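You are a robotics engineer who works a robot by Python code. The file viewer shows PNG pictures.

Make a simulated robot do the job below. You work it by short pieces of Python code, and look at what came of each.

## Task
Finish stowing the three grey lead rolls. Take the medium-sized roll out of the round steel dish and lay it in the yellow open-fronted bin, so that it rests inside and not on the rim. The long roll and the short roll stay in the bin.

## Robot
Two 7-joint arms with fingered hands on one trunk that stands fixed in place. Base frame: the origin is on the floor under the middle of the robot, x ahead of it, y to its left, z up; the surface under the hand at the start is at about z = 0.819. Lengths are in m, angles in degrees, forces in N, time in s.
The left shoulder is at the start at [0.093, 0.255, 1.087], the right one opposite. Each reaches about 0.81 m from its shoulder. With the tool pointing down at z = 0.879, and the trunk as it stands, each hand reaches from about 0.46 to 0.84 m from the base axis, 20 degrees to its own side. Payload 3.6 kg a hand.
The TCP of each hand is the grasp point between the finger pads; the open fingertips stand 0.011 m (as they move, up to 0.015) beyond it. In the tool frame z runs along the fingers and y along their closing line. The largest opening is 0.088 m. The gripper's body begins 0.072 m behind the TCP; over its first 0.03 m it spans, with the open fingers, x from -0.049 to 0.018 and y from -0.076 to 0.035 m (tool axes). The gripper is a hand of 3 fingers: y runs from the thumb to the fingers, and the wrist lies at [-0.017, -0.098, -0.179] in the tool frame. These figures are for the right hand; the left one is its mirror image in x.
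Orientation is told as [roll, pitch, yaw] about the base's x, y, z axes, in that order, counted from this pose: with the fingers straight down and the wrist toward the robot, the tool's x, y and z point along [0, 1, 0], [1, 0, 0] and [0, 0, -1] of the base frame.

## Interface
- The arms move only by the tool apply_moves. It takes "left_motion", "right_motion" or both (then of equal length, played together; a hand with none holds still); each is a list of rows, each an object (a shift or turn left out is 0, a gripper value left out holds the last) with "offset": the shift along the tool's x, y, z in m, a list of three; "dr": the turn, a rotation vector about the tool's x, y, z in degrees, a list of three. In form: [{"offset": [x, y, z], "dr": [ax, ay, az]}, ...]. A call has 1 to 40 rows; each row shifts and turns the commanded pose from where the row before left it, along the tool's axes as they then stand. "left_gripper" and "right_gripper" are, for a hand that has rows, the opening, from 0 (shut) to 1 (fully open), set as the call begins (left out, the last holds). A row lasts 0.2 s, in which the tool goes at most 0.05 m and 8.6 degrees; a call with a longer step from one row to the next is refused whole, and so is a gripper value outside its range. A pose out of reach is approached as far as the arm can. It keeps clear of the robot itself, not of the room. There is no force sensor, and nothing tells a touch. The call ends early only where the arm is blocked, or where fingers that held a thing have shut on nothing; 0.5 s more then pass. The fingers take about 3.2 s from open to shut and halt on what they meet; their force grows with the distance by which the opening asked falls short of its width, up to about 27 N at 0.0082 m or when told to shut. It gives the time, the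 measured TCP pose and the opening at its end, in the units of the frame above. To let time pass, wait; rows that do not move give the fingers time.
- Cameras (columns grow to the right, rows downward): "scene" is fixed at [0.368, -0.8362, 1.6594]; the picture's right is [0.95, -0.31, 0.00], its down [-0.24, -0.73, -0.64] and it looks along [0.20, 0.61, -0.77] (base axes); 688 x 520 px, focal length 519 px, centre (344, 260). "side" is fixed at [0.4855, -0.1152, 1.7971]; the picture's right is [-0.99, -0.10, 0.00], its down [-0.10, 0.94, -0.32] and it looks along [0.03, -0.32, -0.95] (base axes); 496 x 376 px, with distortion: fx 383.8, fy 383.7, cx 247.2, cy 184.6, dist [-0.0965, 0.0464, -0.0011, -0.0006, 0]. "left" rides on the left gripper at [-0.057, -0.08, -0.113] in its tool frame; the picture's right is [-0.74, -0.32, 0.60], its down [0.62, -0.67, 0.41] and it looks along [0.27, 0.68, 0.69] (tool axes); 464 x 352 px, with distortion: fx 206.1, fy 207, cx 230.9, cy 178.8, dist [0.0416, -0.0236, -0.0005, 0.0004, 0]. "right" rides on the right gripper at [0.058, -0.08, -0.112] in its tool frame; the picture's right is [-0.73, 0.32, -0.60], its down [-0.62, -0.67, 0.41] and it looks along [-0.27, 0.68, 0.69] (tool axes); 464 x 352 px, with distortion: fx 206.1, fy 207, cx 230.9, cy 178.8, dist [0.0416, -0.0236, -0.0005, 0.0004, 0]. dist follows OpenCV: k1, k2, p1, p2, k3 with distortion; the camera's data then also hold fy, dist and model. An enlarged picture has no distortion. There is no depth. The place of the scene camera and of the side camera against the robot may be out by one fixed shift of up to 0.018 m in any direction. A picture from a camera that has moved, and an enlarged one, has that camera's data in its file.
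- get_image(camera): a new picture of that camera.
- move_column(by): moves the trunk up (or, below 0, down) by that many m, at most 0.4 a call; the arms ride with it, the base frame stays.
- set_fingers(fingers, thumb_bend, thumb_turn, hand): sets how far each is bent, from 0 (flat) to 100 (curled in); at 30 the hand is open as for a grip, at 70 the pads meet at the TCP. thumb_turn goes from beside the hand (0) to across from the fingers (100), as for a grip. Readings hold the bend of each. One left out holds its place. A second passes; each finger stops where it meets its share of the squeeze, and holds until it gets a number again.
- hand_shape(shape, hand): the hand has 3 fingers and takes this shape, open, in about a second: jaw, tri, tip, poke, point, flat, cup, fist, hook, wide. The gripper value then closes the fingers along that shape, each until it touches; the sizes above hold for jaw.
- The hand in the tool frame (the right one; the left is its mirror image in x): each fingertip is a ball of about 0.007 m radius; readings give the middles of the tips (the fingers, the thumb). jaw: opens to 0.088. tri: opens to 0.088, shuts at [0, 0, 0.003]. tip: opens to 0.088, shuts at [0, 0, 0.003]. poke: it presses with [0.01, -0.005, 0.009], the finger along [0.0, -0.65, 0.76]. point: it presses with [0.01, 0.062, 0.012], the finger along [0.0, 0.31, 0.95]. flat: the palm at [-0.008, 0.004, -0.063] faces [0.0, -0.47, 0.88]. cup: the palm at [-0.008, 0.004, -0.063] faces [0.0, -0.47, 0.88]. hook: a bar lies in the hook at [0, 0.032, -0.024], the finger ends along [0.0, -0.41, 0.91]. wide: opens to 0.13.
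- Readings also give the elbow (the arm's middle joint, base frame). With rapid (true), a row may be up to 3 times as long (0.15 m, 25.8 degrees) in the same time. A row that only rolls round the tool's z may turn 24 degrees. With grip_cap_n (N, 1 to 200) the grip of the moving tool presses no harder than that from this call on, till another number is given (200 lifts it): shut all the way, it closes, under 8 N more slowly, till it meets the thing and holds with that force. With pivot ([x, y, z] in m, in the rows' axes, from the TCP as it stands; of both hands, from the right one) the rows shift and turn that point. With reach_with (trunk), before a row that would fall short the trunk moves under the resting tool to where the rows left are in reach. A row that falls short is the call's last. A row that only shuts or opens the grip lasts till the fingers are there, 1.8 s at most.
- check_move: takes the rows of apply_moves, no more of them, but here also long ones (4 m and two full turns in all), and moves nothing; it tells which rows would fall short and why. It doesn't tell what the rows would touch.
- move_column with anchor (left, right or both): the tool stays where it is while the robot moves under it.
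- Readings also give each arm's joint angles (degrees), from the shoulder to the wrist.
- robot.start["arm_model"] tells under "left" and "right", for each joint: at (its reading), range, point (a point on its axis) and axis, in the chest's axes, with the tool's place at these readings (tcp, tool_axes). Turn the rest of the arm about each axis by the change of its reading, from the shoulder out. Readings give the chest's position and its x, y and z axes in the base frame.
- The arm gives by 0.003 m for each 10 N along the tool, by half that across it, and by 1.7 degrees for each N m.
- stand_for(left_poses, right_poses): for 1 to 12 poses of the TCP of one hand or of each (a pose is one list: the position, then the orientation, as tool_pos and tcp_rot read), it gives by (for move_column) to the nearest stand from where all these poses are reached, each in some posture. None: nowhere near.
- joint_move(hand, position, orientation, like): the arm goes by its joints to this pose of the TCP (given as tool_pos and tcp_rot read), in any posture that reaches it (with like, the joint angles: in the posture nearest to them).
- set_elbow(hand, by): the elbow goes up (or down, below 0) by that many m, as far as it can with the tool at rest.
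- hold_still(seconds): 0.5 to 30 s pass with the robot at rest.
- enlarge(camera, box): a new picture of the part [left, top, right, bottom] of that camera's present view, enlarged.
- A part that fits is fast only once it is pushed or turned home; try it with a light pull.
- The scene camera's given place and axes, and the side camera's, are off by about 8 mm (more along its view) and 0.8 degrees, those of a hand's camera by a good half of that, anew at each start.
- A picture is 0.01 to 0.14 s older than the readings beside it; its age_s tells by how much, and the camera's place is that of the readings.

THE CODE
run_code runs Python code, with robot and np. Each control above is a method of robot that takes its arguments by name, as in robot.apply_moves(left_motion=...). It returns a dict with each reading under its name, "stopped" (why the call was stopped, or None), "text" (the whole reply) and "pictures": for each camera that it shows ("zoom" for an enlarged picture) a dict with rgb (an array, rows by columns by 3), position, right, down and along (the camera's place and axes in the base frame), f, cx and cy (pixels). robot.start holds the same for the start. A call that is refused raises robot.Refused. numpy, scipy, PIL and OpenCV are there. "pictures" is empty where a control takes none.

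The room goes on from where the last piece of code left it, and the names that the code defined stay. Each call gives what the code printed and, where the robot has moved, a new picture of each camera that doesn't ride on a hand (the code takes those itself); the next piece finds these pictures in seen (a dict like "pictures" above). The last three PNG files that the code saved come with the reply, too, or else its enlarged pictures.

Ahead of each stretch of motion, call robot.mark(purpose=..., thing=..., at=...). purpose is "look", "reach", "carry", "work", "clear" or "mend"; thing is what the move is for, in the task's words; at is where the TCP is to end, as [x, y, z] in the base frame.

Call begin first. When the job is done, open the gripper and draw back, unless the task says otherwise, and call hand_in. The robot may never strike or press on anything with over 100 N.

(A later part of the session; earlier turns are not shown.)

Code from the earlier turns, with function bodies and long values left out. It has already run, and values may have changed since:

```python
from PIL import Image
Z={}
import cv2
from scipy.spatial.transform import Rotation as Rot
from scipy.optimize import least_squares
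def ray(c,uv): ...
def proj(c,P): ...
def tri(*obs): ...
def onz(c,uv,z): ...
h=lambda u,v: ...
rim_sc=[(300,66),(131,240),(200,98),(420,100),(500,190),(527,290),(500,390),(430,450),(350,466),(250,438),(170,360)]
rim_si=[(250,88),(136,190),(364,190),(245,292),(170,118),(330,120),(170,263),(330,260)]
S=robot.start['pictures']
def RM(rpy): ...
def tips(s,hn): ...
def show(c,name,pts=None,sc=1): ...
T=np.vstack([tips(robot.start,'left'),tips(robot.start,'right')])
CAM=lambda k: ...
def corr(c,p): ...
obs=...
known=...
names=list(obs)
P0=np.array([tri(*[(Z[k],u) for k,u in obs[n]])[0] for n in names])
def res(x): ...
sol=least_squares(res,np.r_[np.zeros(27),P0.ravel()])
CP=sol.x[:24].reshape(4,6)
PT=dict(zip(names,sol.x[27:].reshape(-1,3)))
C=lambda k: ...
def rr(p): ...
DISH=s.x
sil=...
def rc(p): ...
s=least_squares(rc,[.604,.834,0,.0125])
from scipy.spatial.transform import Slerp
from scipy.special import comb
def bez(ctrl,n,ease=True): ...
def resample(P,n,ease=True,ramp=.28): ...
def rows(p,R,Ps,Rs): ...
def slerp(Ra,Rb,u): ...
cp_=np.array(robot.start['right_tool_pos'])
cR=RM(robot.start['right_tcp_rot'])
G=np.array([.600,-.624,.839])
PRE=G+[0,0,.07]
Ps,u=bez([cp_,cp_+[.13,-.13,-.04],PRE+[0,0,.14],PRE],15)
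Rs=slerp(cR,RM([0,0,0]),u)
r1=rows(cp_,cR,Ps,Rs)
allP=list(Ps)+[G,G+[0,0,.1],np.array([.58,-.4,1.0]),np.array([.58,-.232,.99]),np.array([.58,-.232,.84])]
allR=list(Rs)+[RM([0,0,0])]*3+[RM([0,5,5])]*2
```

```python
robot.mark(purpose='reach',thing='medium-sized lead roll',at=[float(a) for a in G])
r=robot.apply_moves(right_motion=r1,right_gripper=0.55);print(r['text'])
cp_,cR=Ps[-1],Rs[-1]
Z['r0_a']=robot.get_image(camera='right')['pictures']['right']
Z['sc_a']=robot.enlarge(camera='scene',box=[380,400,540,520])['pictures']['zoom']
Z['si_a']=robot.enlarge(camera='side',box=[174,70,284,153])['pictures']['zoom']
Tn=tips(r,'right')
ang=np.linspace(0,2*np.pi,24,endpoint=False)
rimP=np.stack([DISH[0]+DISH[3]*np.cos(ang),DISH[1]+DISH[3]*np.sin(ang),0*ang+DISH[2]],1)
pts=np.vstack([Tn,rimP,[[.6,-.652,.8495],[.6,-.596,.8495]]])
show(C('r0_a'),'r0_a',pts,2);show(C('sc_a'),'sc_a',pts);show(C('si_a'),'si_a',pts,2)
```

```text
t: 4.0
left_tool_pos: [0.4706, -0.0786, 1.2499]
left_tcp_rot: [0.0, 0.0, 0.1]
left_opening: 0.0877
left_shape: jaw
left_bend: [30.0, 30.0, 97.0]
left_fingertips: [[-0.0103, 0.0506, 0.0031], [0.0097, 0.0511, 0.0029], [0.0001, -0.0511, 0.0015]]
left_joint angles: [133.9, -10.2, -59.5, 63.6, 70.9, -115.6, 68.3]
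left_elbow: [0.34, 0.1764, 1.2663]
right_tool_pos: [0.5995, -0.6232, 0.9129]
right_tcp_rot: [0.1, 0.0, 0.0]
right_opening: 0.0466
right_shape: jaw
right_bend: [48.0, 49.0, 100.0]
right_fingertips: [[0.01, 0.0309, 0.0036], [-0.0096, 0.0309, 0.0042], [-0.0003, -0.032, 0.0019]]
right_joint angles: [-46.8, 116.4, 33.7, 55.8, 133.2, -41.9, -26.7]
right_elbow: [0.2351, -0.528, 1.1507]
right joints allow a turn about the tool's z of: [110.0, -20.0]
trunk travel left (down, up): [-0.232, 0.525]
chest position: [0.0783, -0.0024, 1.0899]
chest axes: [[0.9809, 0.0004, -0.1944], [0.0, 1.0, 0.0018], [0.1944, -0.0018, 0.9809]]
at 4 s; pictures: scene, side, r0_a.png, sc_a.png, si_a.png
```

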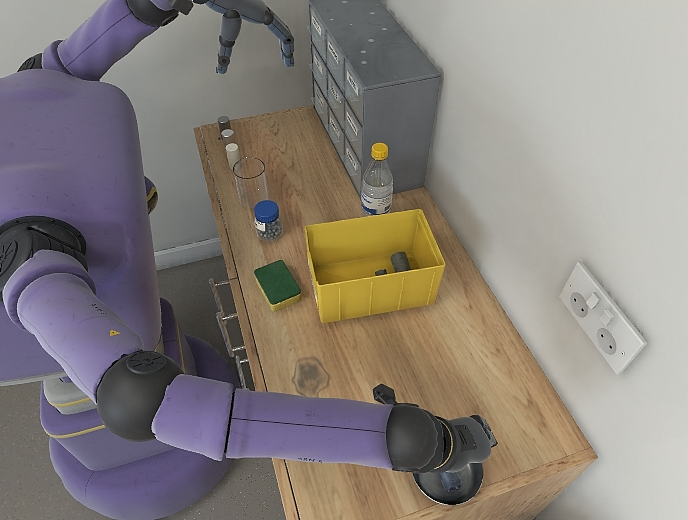

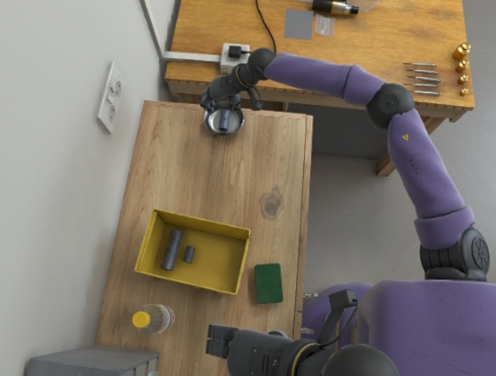

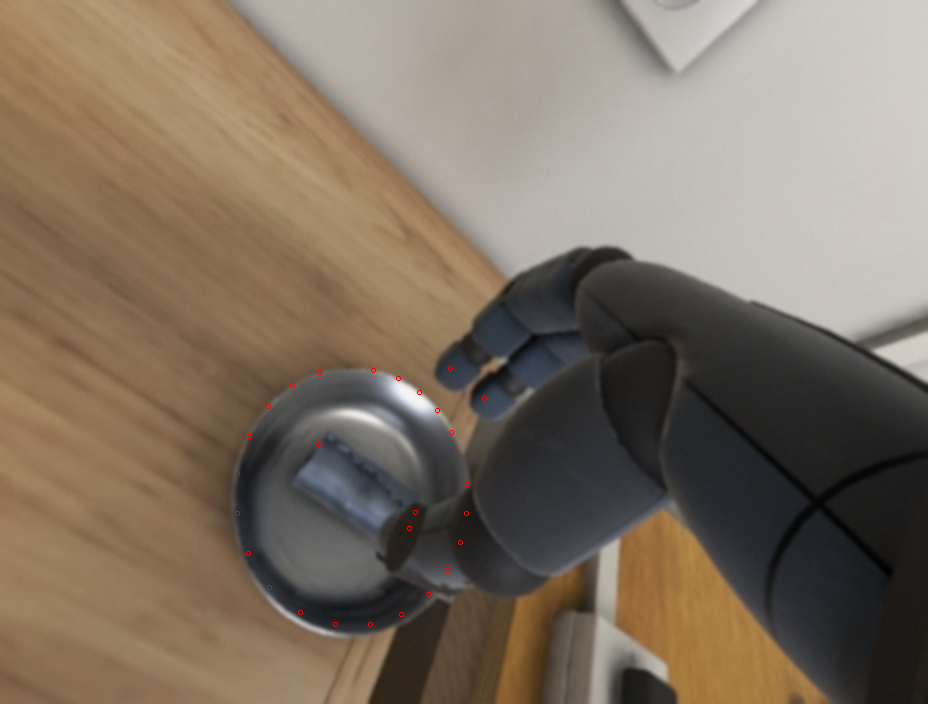

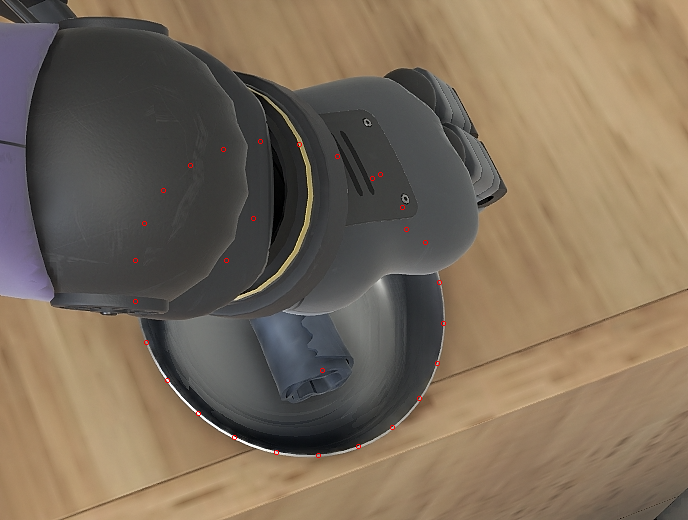

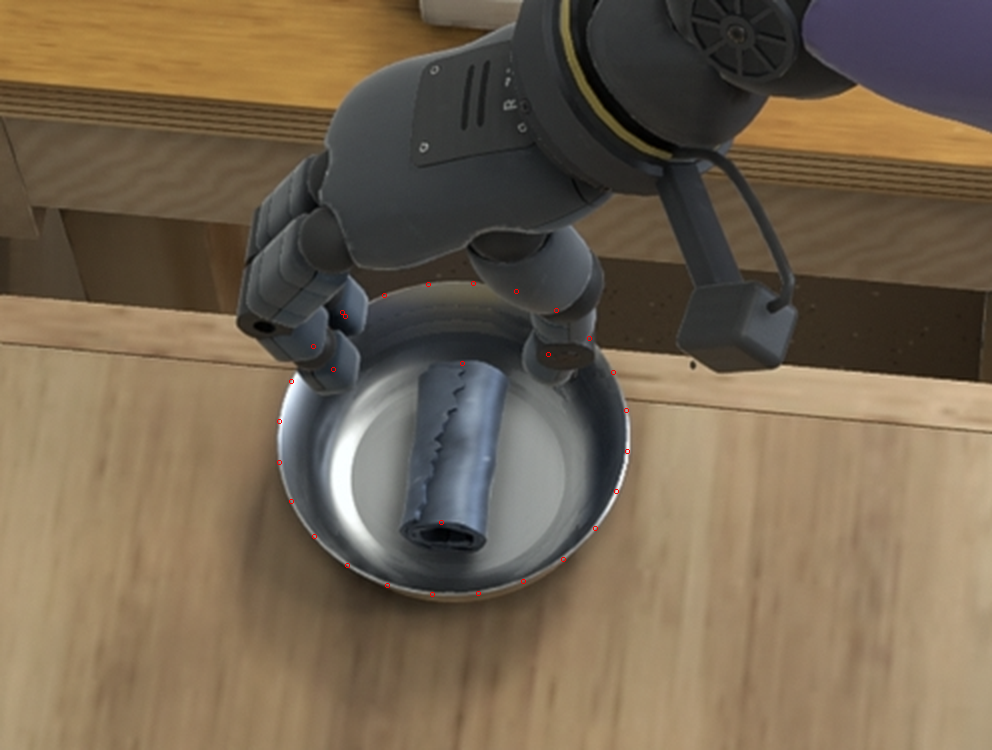

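```python
e=robot.enlarge(camera='right',box=[100,165,270,330]);print(e['text']);Z['r0_b']=e['pictures']['zoom']
print(Z['r0_b']['position'],Z['r0_a']['position'],Z['r0']['position']-np.array(robot.start['right_tool_pos']))
show(C('r0_b'),'r0_b',pts,2)
rim_r=[h(*p) for p in [(232,505),(248,435),(292,383),(350,368),(400,377),(452,428),(470,480),(420,609),(350,637),(290,617),(247,562)]]
for nm,c in (('corr',C('r0_a')),('raw',Z['r0_a'])):
    def rr(p):
        P=np.array([onz(c,u,p[2]) for u in rim_r])
        return np.hypot(P[:,0]-p[0],P[:,1]-p[1])-.0548
    s=least_squares(rr,[.6,-.63,.85]);print(nm,s.x,np.abs(s.fun).max(),(proj(c,Tn)+.5)*2)
```

```text
2.19 times; it has an f, cx and cy of its own
[ 0.5192 -0.5671  1.0262] [ 0.5192 -0.5671  1.0262] [-0.0788  0.0563  0.1132]
corr [ 0.5965 -0.6238  0.858 ] 0.0007114754858316141 [[451.4681 368.706 ]
 [484.9461 398.7027]
 [409.5489 528.9279]]
raw [ 0.5939 -0.6205  0.8556] 0.0007831074508349786 [[460.9009 366.4534]
 [494.3315 396.0107]
 [423.0053 525.0509]]
at 4 s; pictures: r0_b.png
```

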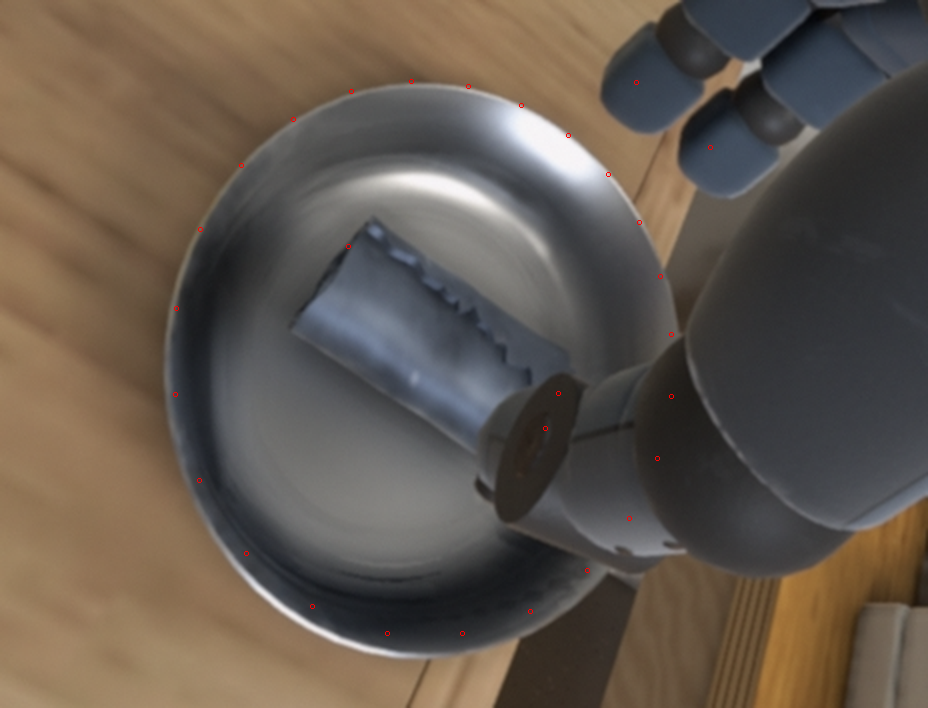

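```python
G=np.array([.5992,-.624,.838])
Ps,u=bez([cp_,G],6);Rs=slerp(cR,RM([0,0,0]),u)
r2=rows(cp_,cR,Ps,Rs)
ck=robot.check_move(right_motion=r2)['text'];print(ck)
if ck.startswith('every row'):
    robot.mark(purpose='reach',thing='medium-sized lead roll',at=[float(a) for a in G])
    r=robot.apply_moves(right_motion=r2);print(r['text'])
    cp_,cR=Ps[-1],Rs[-1]
def look(r,sibox,rbox=[130,120,330,320],extra=None):
    Z['r0_a']=robot.enlarge(camera='right',box=rbox)['pictures']['zoom']
    Z['si_a']=robot.enlarge(camera='side',box=sibox)['pictures']['zoom']
    p=tips(r,'right')
    if extra is not None:p=np.vstack([p,extra])
    show(C('r0_a'),'r0_a',p,2);show(C('si_a'),'si_a',p,2)
look(r,[174,70,284,153],extra=pts[3:])
```

```text
every row is in reach
right fingertips at the last pose, as now bent (base frame): [[0.631, -0.615, 0.837], [0.631, -0.635, 0.837], [0.568, -0.625, 0.839]]
t: 5.6
left_tool_pos: [0.4707, -0.0787, 1.2498]
left_tcp_rot: [0.0, 0.0, 0.0]
left_opening: 0.0877
left_shape: jaw
left_bend: [30.0, 30.0, 97.0]
left_fingertips: [[-0.0103, 0.0506, 0.0031], [0.0097, 0.0511, 0.0029], [0.0001, -0.0511, 0.0015]]
left_joint angles: [133.9, -10.2, -59.5, 63.6, 70.9, -115.6, 68.3]
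left_elbow: [0.34, 0.1764, 1.2663]
right_tool_pos: [0.5992, -0.6231, 0.841]
right_tcp_rot: [0.1, 0.0, 0.1]
right_opening: 0.0465
right_shape: jaw
right_bend: [48.0, 49.0, 100.0]
right_fingertips: [[0.01, 0.0309, 0.0036], [-0.0096, 0.0309, 0.0042], [-0.0003, -0.032, 0.0019]]
right_joint angles: [-60.3, 116.4, 38.9, 53.8, 138.9, -34.6, -32.5]
right_elbow: [0.2486, -0.5258, 1.1127]
right joints allow a turn about the tool's z of: [100.0, -10.0]
trunk travel left (down, up): [-0.232, 0.525]
chest position: [0.0785, -0.0024, 1.0899]
chest axes: [[0.9809, 0.0003, -0.1946], [0.0, 1.0, 0.0018], [0.1946, -0.0018, 0.9809]]
at 6 s; pictures: scene, side, r0_a.png, si_a.png
```

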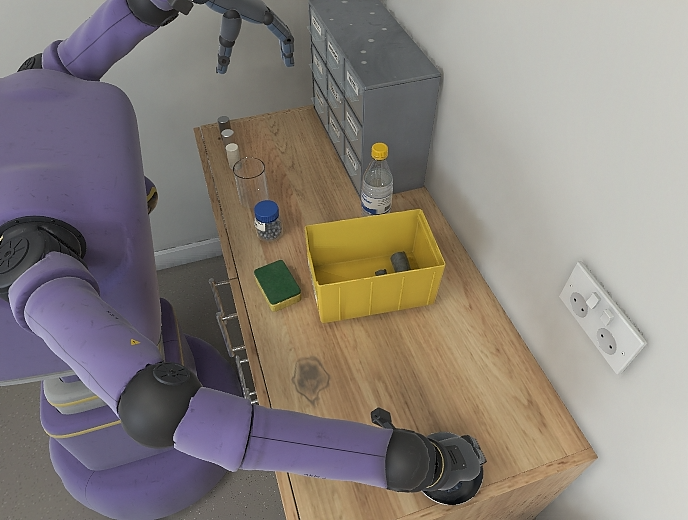

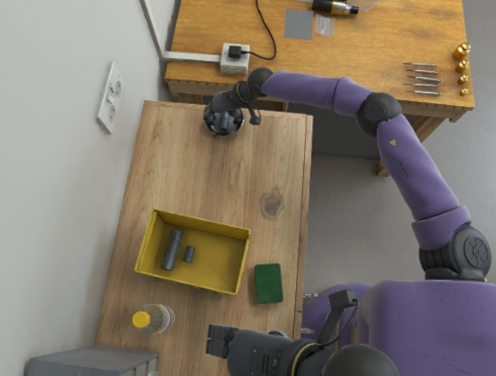

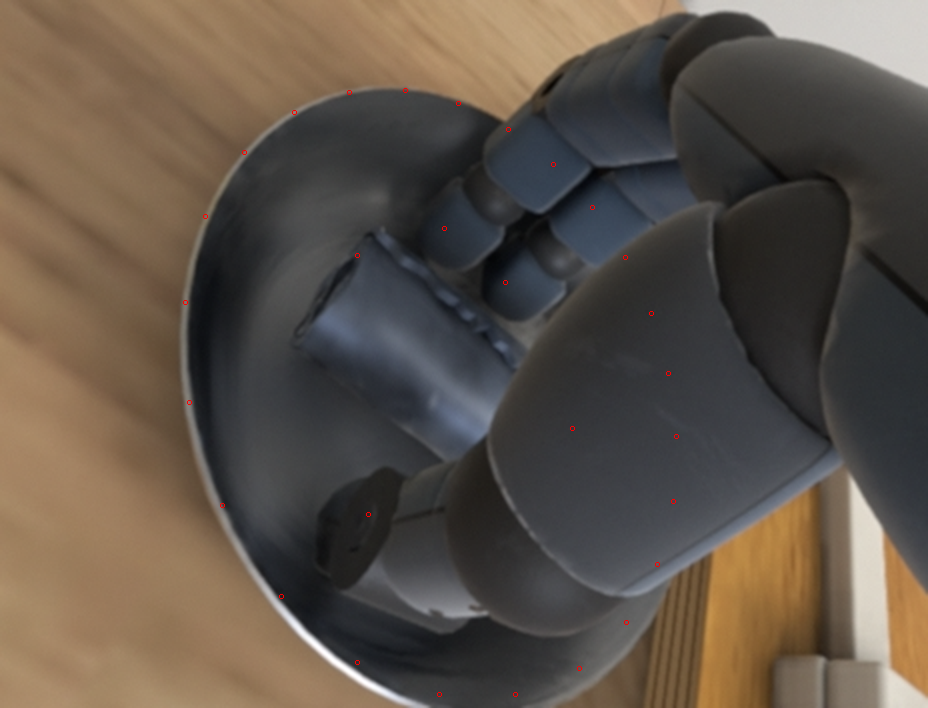

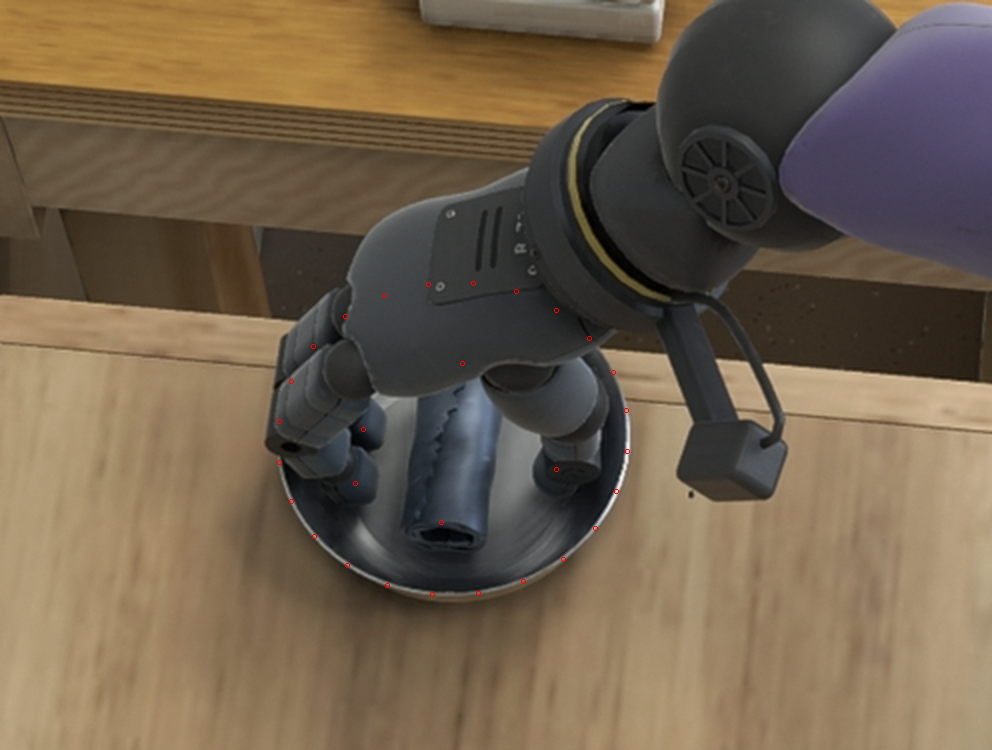

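```python
G2=G+[.0005,0,-.0035]
robot.mark(purpose='reach',thing='medium-sized lead roll',at=[.5997,-.6235,.8375])
r=robot.apply_moves(right_motion=rows(cp_,cR,[G2]*6,[cR]*6),right_gripper=0.0);print(r['text'])
cp_=G2
look(r,[174,70,284,153],extra=pts[3:])
```

```text
t: 7.2
left_tool_pos: [0.4701, -0.0788, 1.2493]
left_tcp_rot: [0.0, 0.0, 0.0]
left_opening: 0.0877
left_shape: jaw
left_bend: [30.0, 30.0, 97.0]
left_fingertips: [[-0.0103, 0.0506, 0.0031], [0.0097, 0.0511, 0.0029], [0.0001, -0.0511, 0.0015]]
left_joint angles: [133.9, -10.2, -59.5, 63.5, 70.9, -115.6, 68.2]
left_elbow: [0.34, 0.1764, 1.2663]
right_tool_pos: [0.5997, -0.6239, 0.8395]
right_tcp_rot: [0.1, 0.0, 0.1]
right_opening: 0.0204
right_shape: jaw
right_bend: [63.0, 60.0, 100.0]
right_fingertips: [[0.0099, 0.0163, 0.0026], [-0.0103, 0.0169, 0.0033], [0.0006, -0.0189, 0.002]]
right_joint angles: [-61.2, 116.6, 39.5, 53.2, 139.5, -34.6, -33.1]
right_elbow: [0.2496, -0.5252, 1.1129]
right joints allow a turn about the tool's z of: [100.0, -10.0]
trunk travel left (down, up): [-0.232, 0.525]
chest position: [0.0779, -0.0021, 1.0899]
chest axes: [[0.981, 0.0003, -0.194], [0.0, 1.0, 0.0015], [0.194, -0.0015, 0.981]]
at 7 s; pictures: scene, side, r0_a.png, si_a.png
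```

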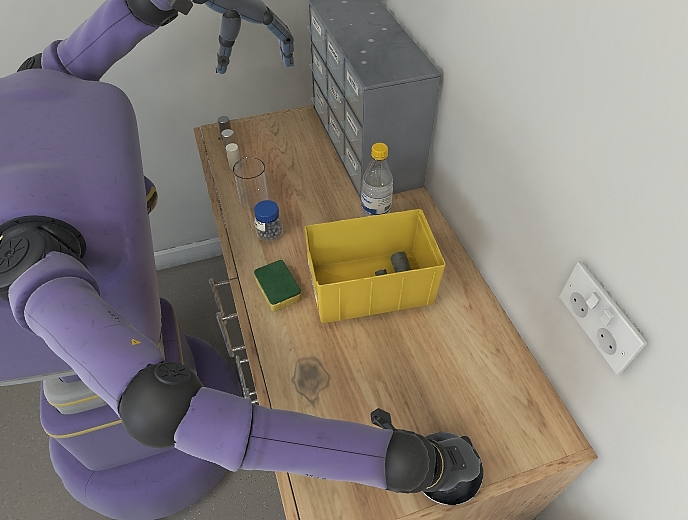

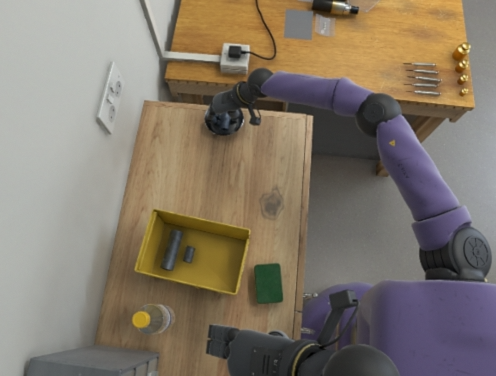

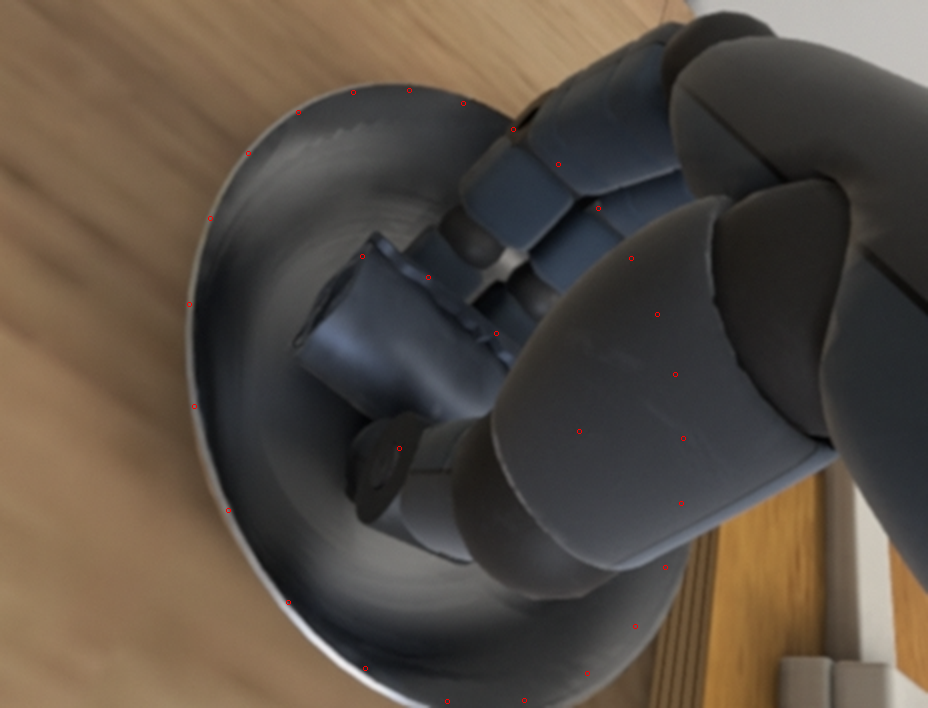

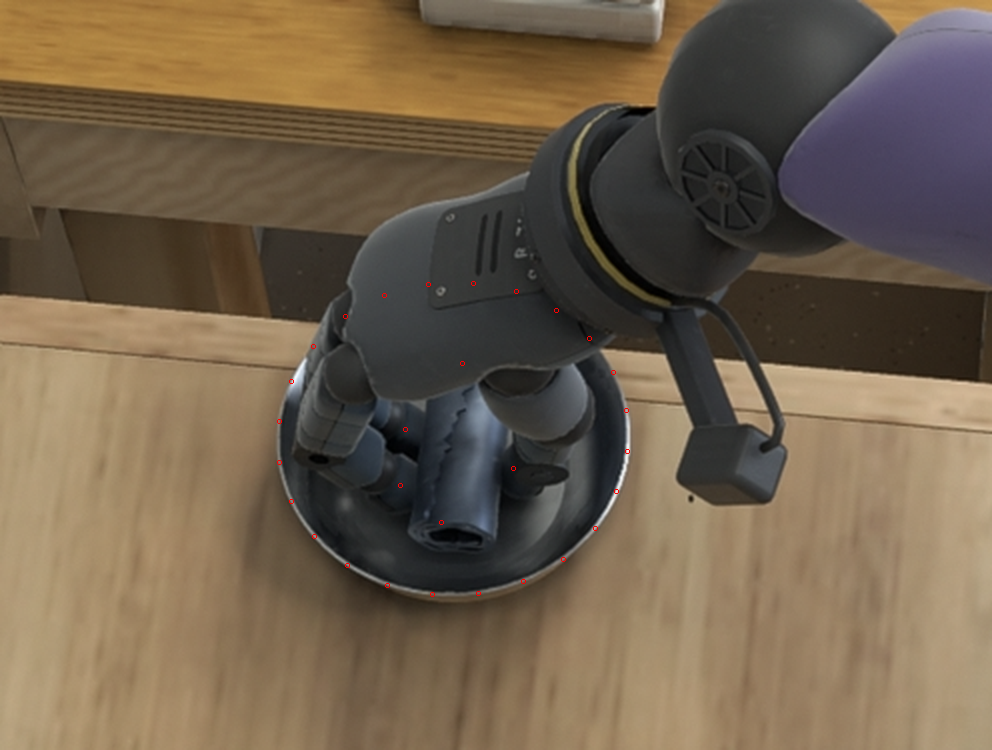

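```python
Zgrip=Z['r0_a']
cp_=np.array([.5997,-.6239,.8375])
OV=np.array([.579,-.2325,.98]);PL=np.array([.579,-.2325,.841]);RP=RM([0,5,4])
Ps,u=bez([cp_,cp_+[0,0,.15],[.595,-.60,1.03],[.582,-.36,1.03],OV+[0,0,.06],OV],20)
Rs=slerp(cR,RP,(u-.2)/.7)
r3=rows(cp_,cR,Ps,Rs);print(Ps,max(np.linalg.norm(x['offset']) for x in r3))
ck=robot.check_move(right_motion=rows(cp_,cR,list(Ps)+[PL],list(Rs)+[RP]))['text'];print(ck)
if ck.startswith('every row'):
    robot.mark(purpose='carry',thing='medium-sized lead roll',at=[float(a) for a in PL])
    r=robot.apply_moves(right_motion=r3);print(r['text'])
    cp_,cR=Ps[-1],Rs[-1]
    binP=np.array([PT[k] for k in ['NL','FL','FR','NR','short','long','frontL','frontR','lipL','lipR']])
    look(r,[120,180,310,324],[40,100,330,345],extra=binP)
    Z['sc_a']=robot.enlarge(camera='scene',box=[260,150,480,330])['pictures']['zoom'];show(C('sc_a'),'sc_a',np.vstack([tips(r,'right'),binP]))
```

```text
[[ 0.5997 -0.6239  0.8434]
 [ 0.5997 -0.6237  0.8554]
 [ 0.5996 -0.623   0.8736]
 [ 0.5993 -0.6206  0.8978]
 [ 0.5986 -0.6135  0.9274]
 [ 0.5973 -0.5973  0.9575]
 [ 0.5954 -0.5721  0.9808]
 [ 0.5935 -0.5417  0.9968]
 [ 0.5915 -0.5091  1.0076]
 [ 0.5896 -0.4755  1.0149]
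 [ 0.5878 -0.4415  1.0198]
 [ 0.5861 -0.4072  1.0228]
 [ 0.5845 -0.3728  1.0242]
 [ 0.5829 -0.3384  1.0238]
 [ 0.5815 -0.3042  1.0212]
 [ 0.5804 -0.2743  1.0161]
 [ 0.5796 -0.2516  1.0079]
 [ 0.5791 -0.2377  0.9966]
 [ 0.579  -0.233   0.9857]
 [ 0.579  -0.2325  0.98  ]] 0.034440910368714904
every row is in reach
right fingertips at the last pose, as now bent (base frame): [[0.595, -0.222, 0.836], [0.596, -0.242, 0.836], [0.559, -0.235, 0.84]]
t: 10.0
left_tool_pos: [0.4706, -0.0784, 1.2491]
left_tcp_rot: [0.0, 0.0, 0.1]
left_opening: 0.0877
left_shape: jaw
left_bend: [30.0, 30.0, 97.0]
left_fingertips: [[-0.0103, 0.0506, 0.0031], [0.0097, 0.0511, 0.0029], [0.0001, -0.0511, 0.0015]]
left_joint angles: [134.0, -10.4, -59.1, 63.2, 70.6, -115.8, 68.0]
left_elbow: [0.3369, 0.1728, 1.2638]
right_tool_pos: [0.5848, -0.3971, 1.0236]
right_tcp_rot: [-0.3, 3.1, 2.6]
right_opening: 0.0
right_shape: jaw
right_bend: [71.0, 70.0, 100.0]
right_fingertips: [[0.0108, 0.0048, 0.0028], [-0.0099, 0.0051, 0.0027], [0.0, -0.007, 0.0016]]
right_joint angles: [-15.2, 133.5, 17.9, 95.0, 116.1, -41.4, 20.7]
right_elbow: [0.2165, -0.4724, 1.2724]
right joints allow a turn about the tool's z of: [110.0, -100.0]
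trunk travel left (down, up): [-0.231, 0.526]
chest position: [0.0785, -0.0008, 1.0887]
chest axes: [[0.9807, 0.0, -0.1954], [0.0002, 1.0, 0.0009], [0.1954, -0.0009, 0.9807]]
stopped in row 13 (right hand): the held thing left the tool; the commanded pose is now the measured one
at 10 s; pictures: scene, side, r0_a.png, si_a.png, sc_a.png
```

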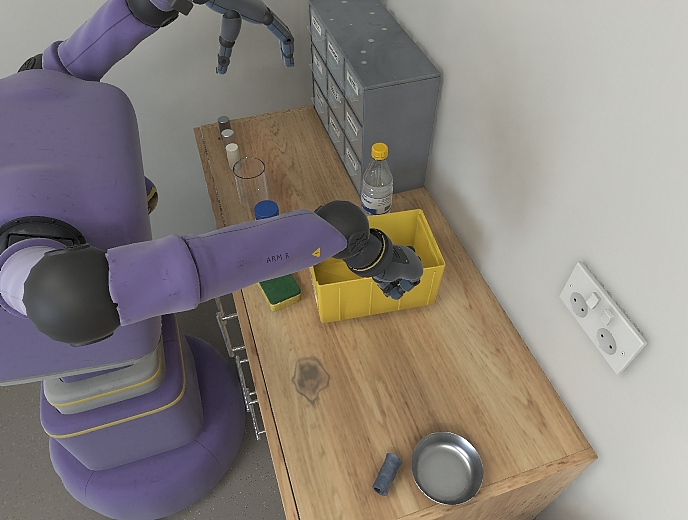

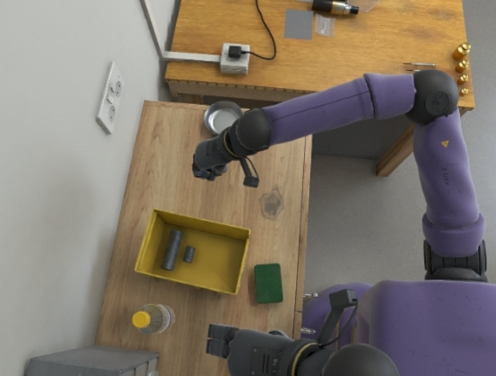

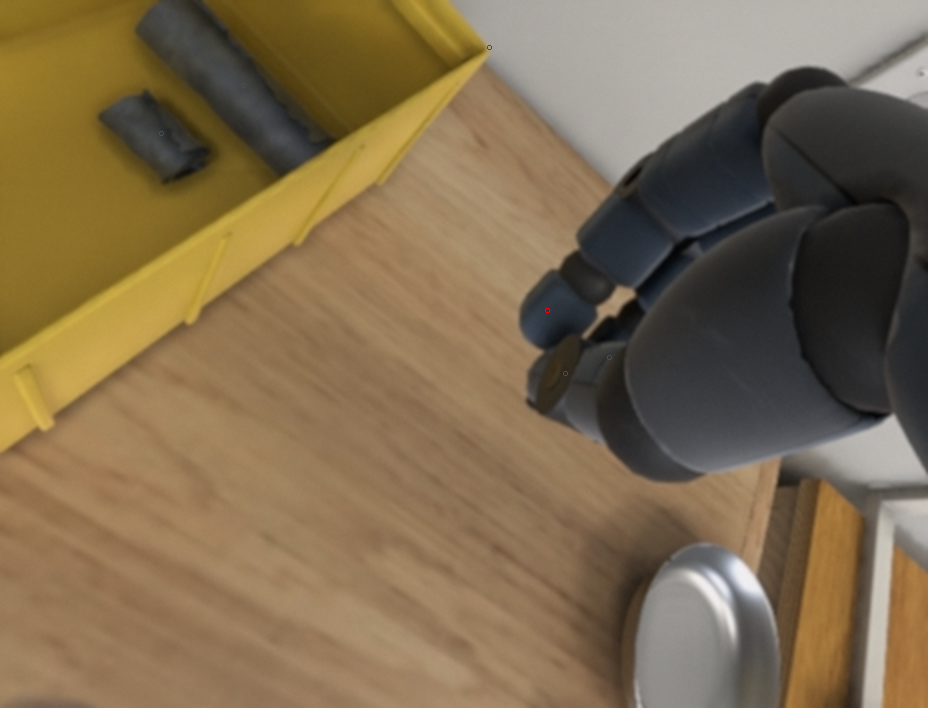

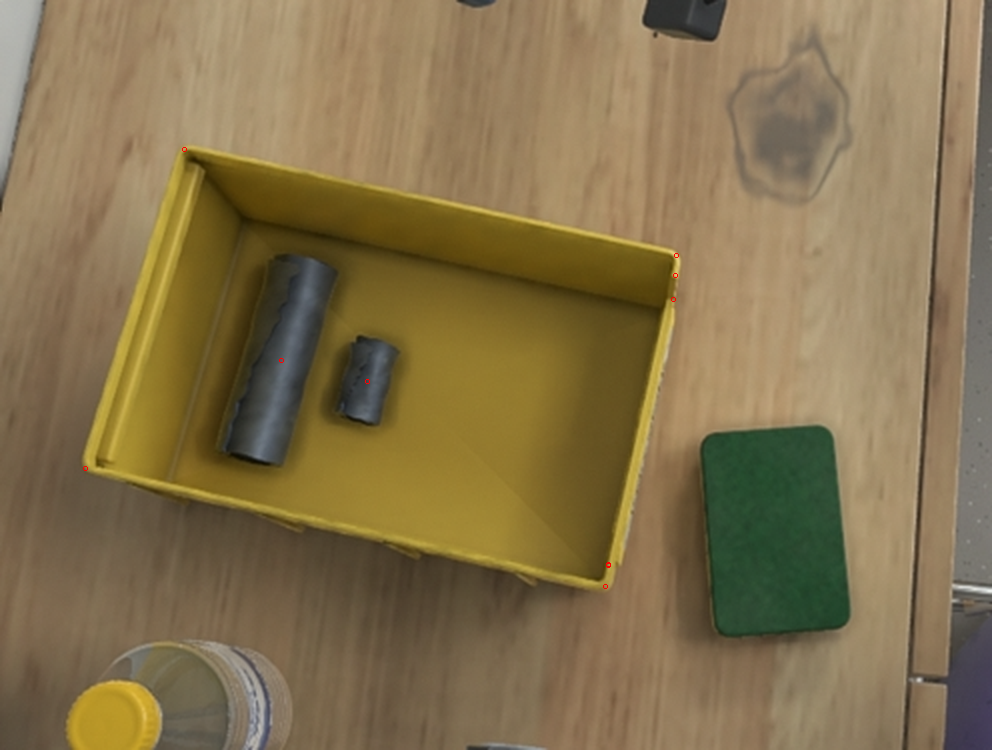

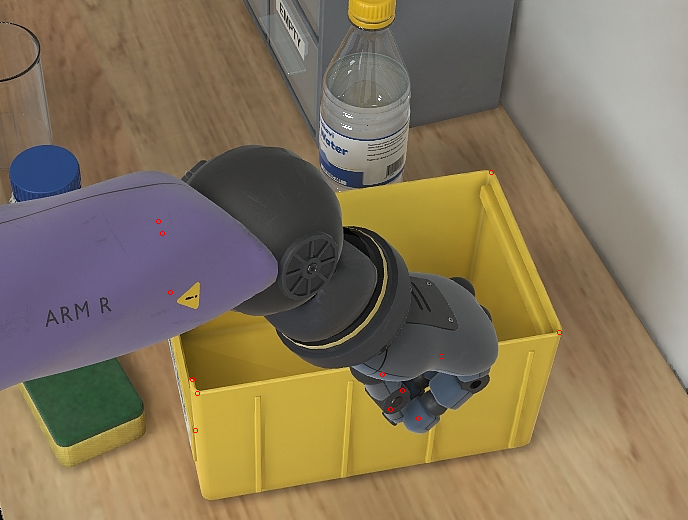

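```python
rstop=r
Z['sc_m']=robot.enlarge(camera='scene',box=[345,440,435,510])['pictures']['zoom'];show(C('sc_m'),'sc_m')
Z['sc_m2']=robot.enlarge(camera='scene',box=[340,400,500,520])['pictures']['zoom'];show(C('sc_m2'),'sc_m2',rimP)
g=robot.get_image(camera='right');print(g['text']);Z['r0_m']=g['pictures']['right'];show(C('r0_m'),'r0_m',rimP,2)
```

```text
taken
at 10 s; pictures: sc_m.png, sc_m2.png, r0_m.png
```

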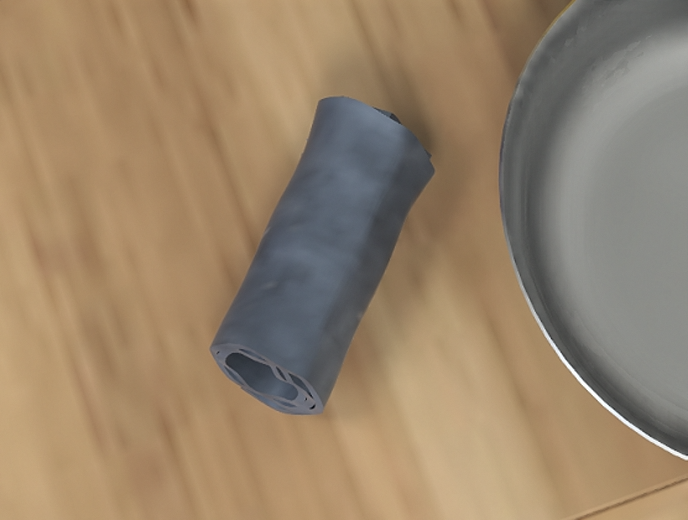

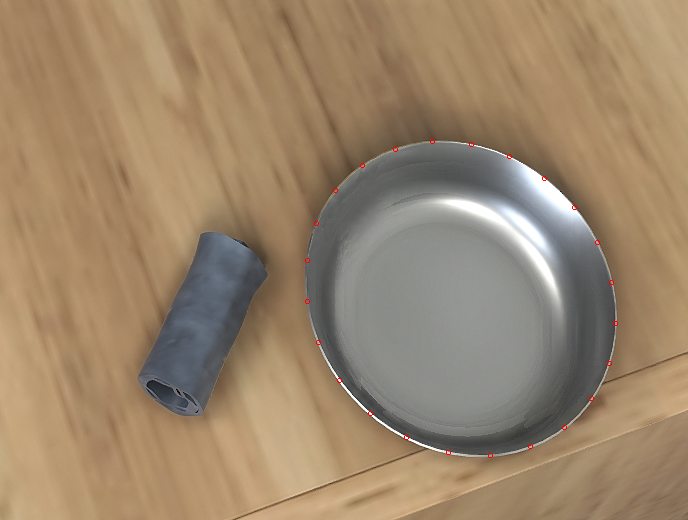

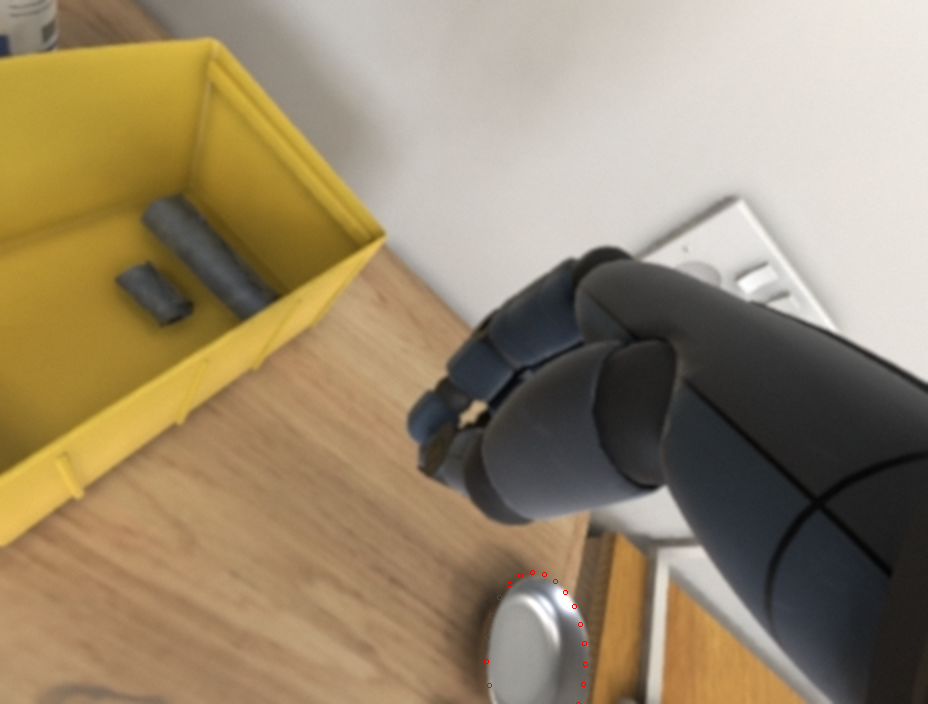

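```python
c=C('sc_m')
end=[(210,348),(222,343),(245,346),(275,360),(303,378),(318,396),(323,412),(300,415),(278,410),(250,394),(225,374)]
sideL=[(211,346),(235,298),(262,240),(295,170),(318,103)];sideR=[(325,405),(345,355),(375,290),(405,220),(434,172)]
for z in [.827,.829,.831]:
    L=np.array([onz(c,u,z) for u in sideL]);Rr=np.array([onz(c,u,z) for u in sideR]);M=(L+Rr)/2
    d=M[-1]-M[0];print(z,'ctr',(M[0]+M[-1])/2,M.mean(0),'len',np.linalg.norm(d),'axis ang',np.degrees(np.arctan2(d[1],d[0])),'w',np.linalg.norm(L-Rr,axis=1))
    a=d/np.linalg.norm(d);n=np.array([a[1],-a[0],0]);E=[]
    for u in end:
        o,dd=ray(c,u);P=o+dd*((M[0]-o)@a)/(dd@a);E.append([(P-M[0])@n,P[2]])
    E=np.array(E);print(E.min(0),E.max(0),np.ptp(E,axis=0))
print(E)
# earlier, in the dish: end corners (widest points)
for a_,b_ in [((320,393),(283,150)),((410,350),(227,150)),((238,192),(270,255)),((322,160),(215,252))]:
    print(tri((C('sc_dish'),a_),(C('si_dish'),b_)))
for k,us,y in [('sc_dish',[(362,360),(370,389),(320,393),(410,350)],-.652),('si_dish',[(243,244),(243,263),(215,252),(270,255)],-.596)]:
    for u in us:
        o,dd=ray(C(k),u);print(k,u,o+dd*(y-o[1])/dd[1])
# bench height from hand camera + scene: foot of the bin ribs / bottom edge
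for us,ur in [((211,483),(47,430)),((325,463),(190,324)),((438,443),(298,245)),((549,424),(379,184)),((211,355),(22,369)),((334,335),(226,236)),((456,315),(363,145))]:
    print('rib',tri((C('sc_bin'),us),(C('r0_a'),h(*ur))))
```

```text
0.827 ctr [ 0.5128 -0.5983  0.827 ] [ 0.5121 -0.599   0.827 ] len 0.055000425974546394 axis ang 43.99490230290666 w [0.0259 0.0252 0.0255 0.0252 0.0282]
[-0.0132  0.8084] [0.0129 0.839 ] [0.026  0.0306]
0.829 ctr [ 0.5125 -0.5988  0.829 ] [ 0.5118 -0.5996  0.829 ] len 0.05486962360643594 axis ang 43.994902302906574 w [0.0258 0.0251 0.0254 0.0251 0.0282]
[-0.0131  0.8104] [0.0128 0.8409] [0.026  0.0305]
0.831 ctr [ 0.5122 -0.5994  0.831 ] [ 0.5114 -0.6001  0.831 ] len 0.05473882123832546 axis ang 43.994902302906524 w [0.0258 0.0251 0.0253 0.025  0.0281]
[-0.0131  0.8124] [0.0128 0.8429] [0.0259 0.0305]
[[-0.0131  0.8288]
 [-0.0107  0.8359]
 [-0.0057  0.8417]
 [ 0.001   0.8429]
 [ 0.0074  0.841 ]
 [ 0.0111  0.8349]
 [ 0.0128  0.8266]
 [ 0.0082  0.8168]
 [ 0.0034  0.8124]
 [-0.0031  0.8131]
 [-0.0091  0.8173]]
(array([ 0.586 , -0.654 ,  0.8391]), [0.0008, 0.0008])
(array([ 0.6141, -0.6515,  0.8392]), [0.0, 0.0])
(array([ 0.5866, -0.5964,  0.8401]), [0.0, 0.0])
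(array([ 0.6134, -0.5957,  0.8399]), [0.0003, 0.0003])
sc_dish (362, 360) [ 0.5971 -0.652   0.8498]
sc_dish (370, 389) [ 0.606  -0.652   0.8135]
sc_dish (320, 393) [ 0.5876 -0.652   0.8302]
sc_dish (410, 350) [ 0.6134 -0.652   0.8414]
si_dish (243, 244) [ 0.599  -0.596   0.8502]
si_dish (243, 263) [ 0.6002 -0.596   0.8297]
si_dish (215, 252) [ 0.6133 -0.596   0.839 ]
si_dish (270, 255) [ 0.5864 -0.596   0.841 ]
rib (array([ 0.5305, -0.3058,  0.8337]), [0.0015, 0.0015])
rib (array([ 0.5885, -0.3116,  0.831 ]), [0.0018, 0.0018])
rib (array([ 0.6474, -0.3181,  0.8296]), [0.0018, 0.0018])
rib (array([ 0.7069, -0.3239,  0.8269]), [0.0016, 0.0016])
rib (array([ 0.5318, -0.3046,  0.9369]), [0.0014, 0.0014])
rib (array([ 0.5899, -0.3103,  0.9336]), [0.0016, 0.0016])
rib (array([ 0.6492, -0.3167,  0.9325]), [0.0009, 0.0009])
at 10 s; pictures: none, as the robot has not moved
```

```python
Z['sc_w']=robot.enlarge(camera='scene',box=[250,270,590,520])['pictures']['zoom']
Z['si_w']=robot.enlarge(camera='side',box=[110,90,320,250])['pictures']['zoom']
Z['r0_w']=robot.enlarge(camera='right',box=[0,130,300,352])['pictures']['zoom']
Z['l0_w']=robot.enlarge(camera='left',box=[330,10,464,200])['pictures']['zoom']
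Z['r0_g']=Zgrip
xs=np.arange(.38,.86,.001);ys=np.arange(-.28,-.70,-.001)
def rect(c,z):
    X,Y=np.meshgrid(xs,ys);P=np.stack([X.ravel(),Y.ravel(),0*X.ravel()+z],1)
    uv=proj(c,P).reshape(*X.shape,2).astype(np.float32)
    q=P-c['position'];ok=((q@c['along'])/np.linalg.norm(q,axis=1)>.55).reshape(X.shape);uv[~ok]=-10
    return cv2.remap(c['rgb'],uv[...,0],uv[...,1],cv2.INTER_CUBIC)
ks=['sc_w','si_w','r0_w','r0','r0_b','l0_w']
ims=[rect(C(k),.823) for k in ks]
Image.fromarray(np.vstack([np.hstack(ims[:3]),np.hstack(ims[3:])])).save('rect.png')
```

```text
at 10 s; pictures: rect.png
```

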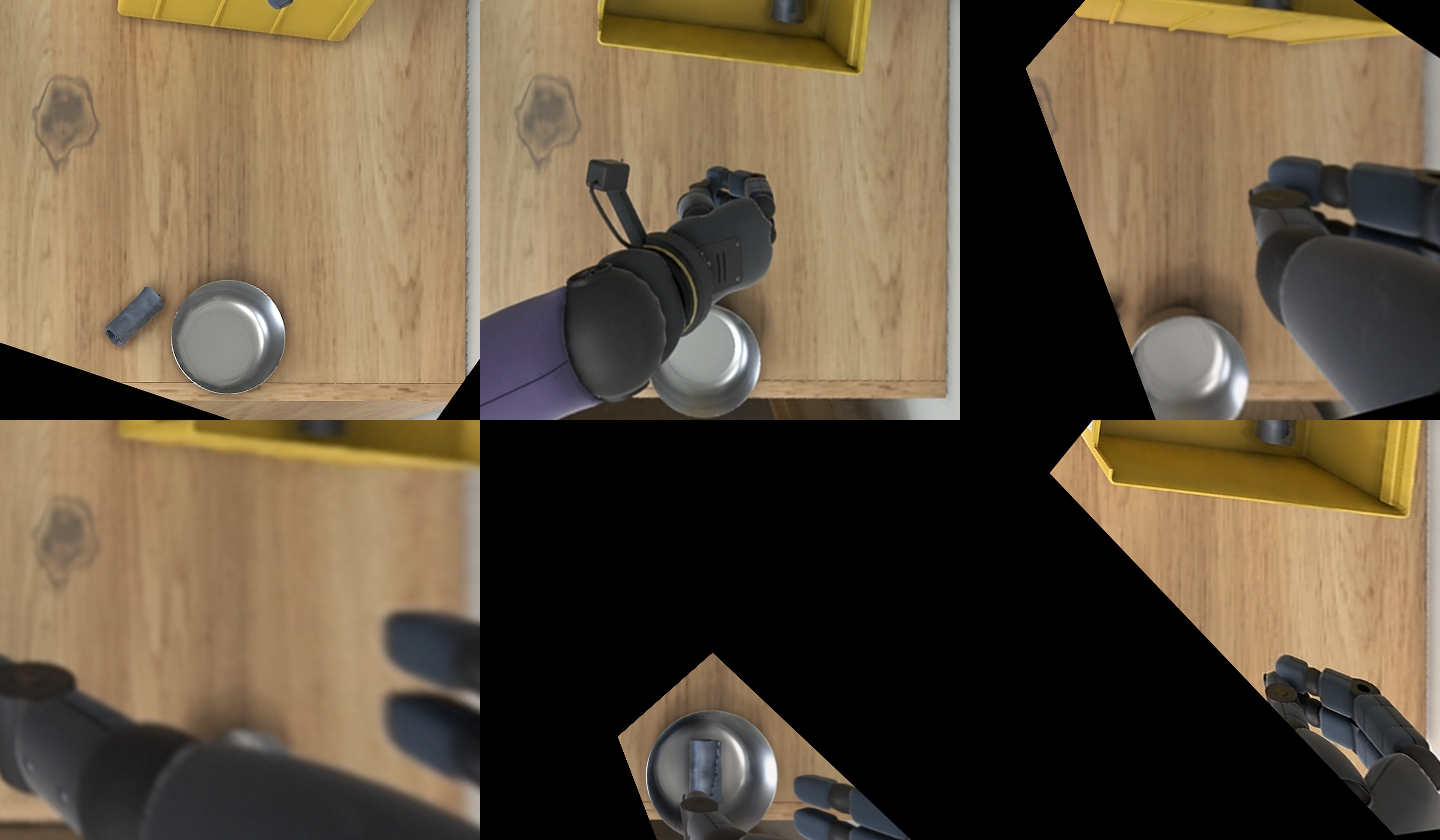

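```python
def hp(im):
    g=cv2.cvtColor(im,cv2.COLOR_RGB2GRAY).astype(np.float32);return cv2.GaussianBlur(g,(0,0),1.5)-cv2.GaussianBlur(g,(0,0),6)
def wood(im):
    hsv=cv2.cvtColor(im,cv2.COLOR_RGB2HSV);return (hsv[...,0]>8)&(hsv[...,0]<21)&(hsv[...,1]>30)&(hsv[...,2]>85)
H=[hp(i) for i in ims];W=[wood(i) for i in ims];mt=[]
w=20;m=7
for j in range(1,6):
    n=0
    for y in range(w+m+4,len(ys)-w-m-4,18):
        for x in range(w+m+4,len(xs)-w-m-4,18):
            sl=(slice(y-w-m,y+w+m+1),slice(x-w-m,x+w+m+1))
            if W[0][sl].mean()<.99 or W[j][sl].mean()<.99: continue
            cc=cv2.matchTemplate(H[j][sl],H[0][y-w:y+w+1,x-w:x+w+1],cv2.TM_CCOEFF_NORMED)
            iy,ix=np.unravel_index(cc.argmax(),cc.shape)
            if cc.max()<.8 or min(iy,ix)==0 or max(iy,ix)==2*m: continue
            f=lambda a,b,c:.5*(a-c)/(a-2*b+c)
            dx=ix-m+f(*cc[iy,ix-1:ix+2]);dy=iy-m+f(*cc[iy-1:iy+2,ix])
            mt.append((ks[j],proj(C('sc_w'),[xs[x],ys[y],.823])[0],proj(C(ks[j]),[xs[x]+dx*.001,ys[y]-dy*.001,.823])[0]));n+=1
    print(ks[j],n)
Z['si_t']=robot.enlarge(camera='side',box=[174,70,284,153])['pictures']['zoom']
Z['si_h']=robot.enlarge(camera='side',box=[180,130,270,198])['pictures']['zoom']
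Z['sc_h']=robot.enlarge(camera='scene',box=[345,230,445,306])['pictures']['zoom']
Ts=tips(rstop,'right')
show(C('si_h'),'si_h',Ts,2);show(C('sc_h'),'sc_h',Ts)
```

```text
si_w 195
r0_w 117
r0 128
r0_b 0
l0_w 64
at 10 s; pictures: si_h.png, sc_h.png
```

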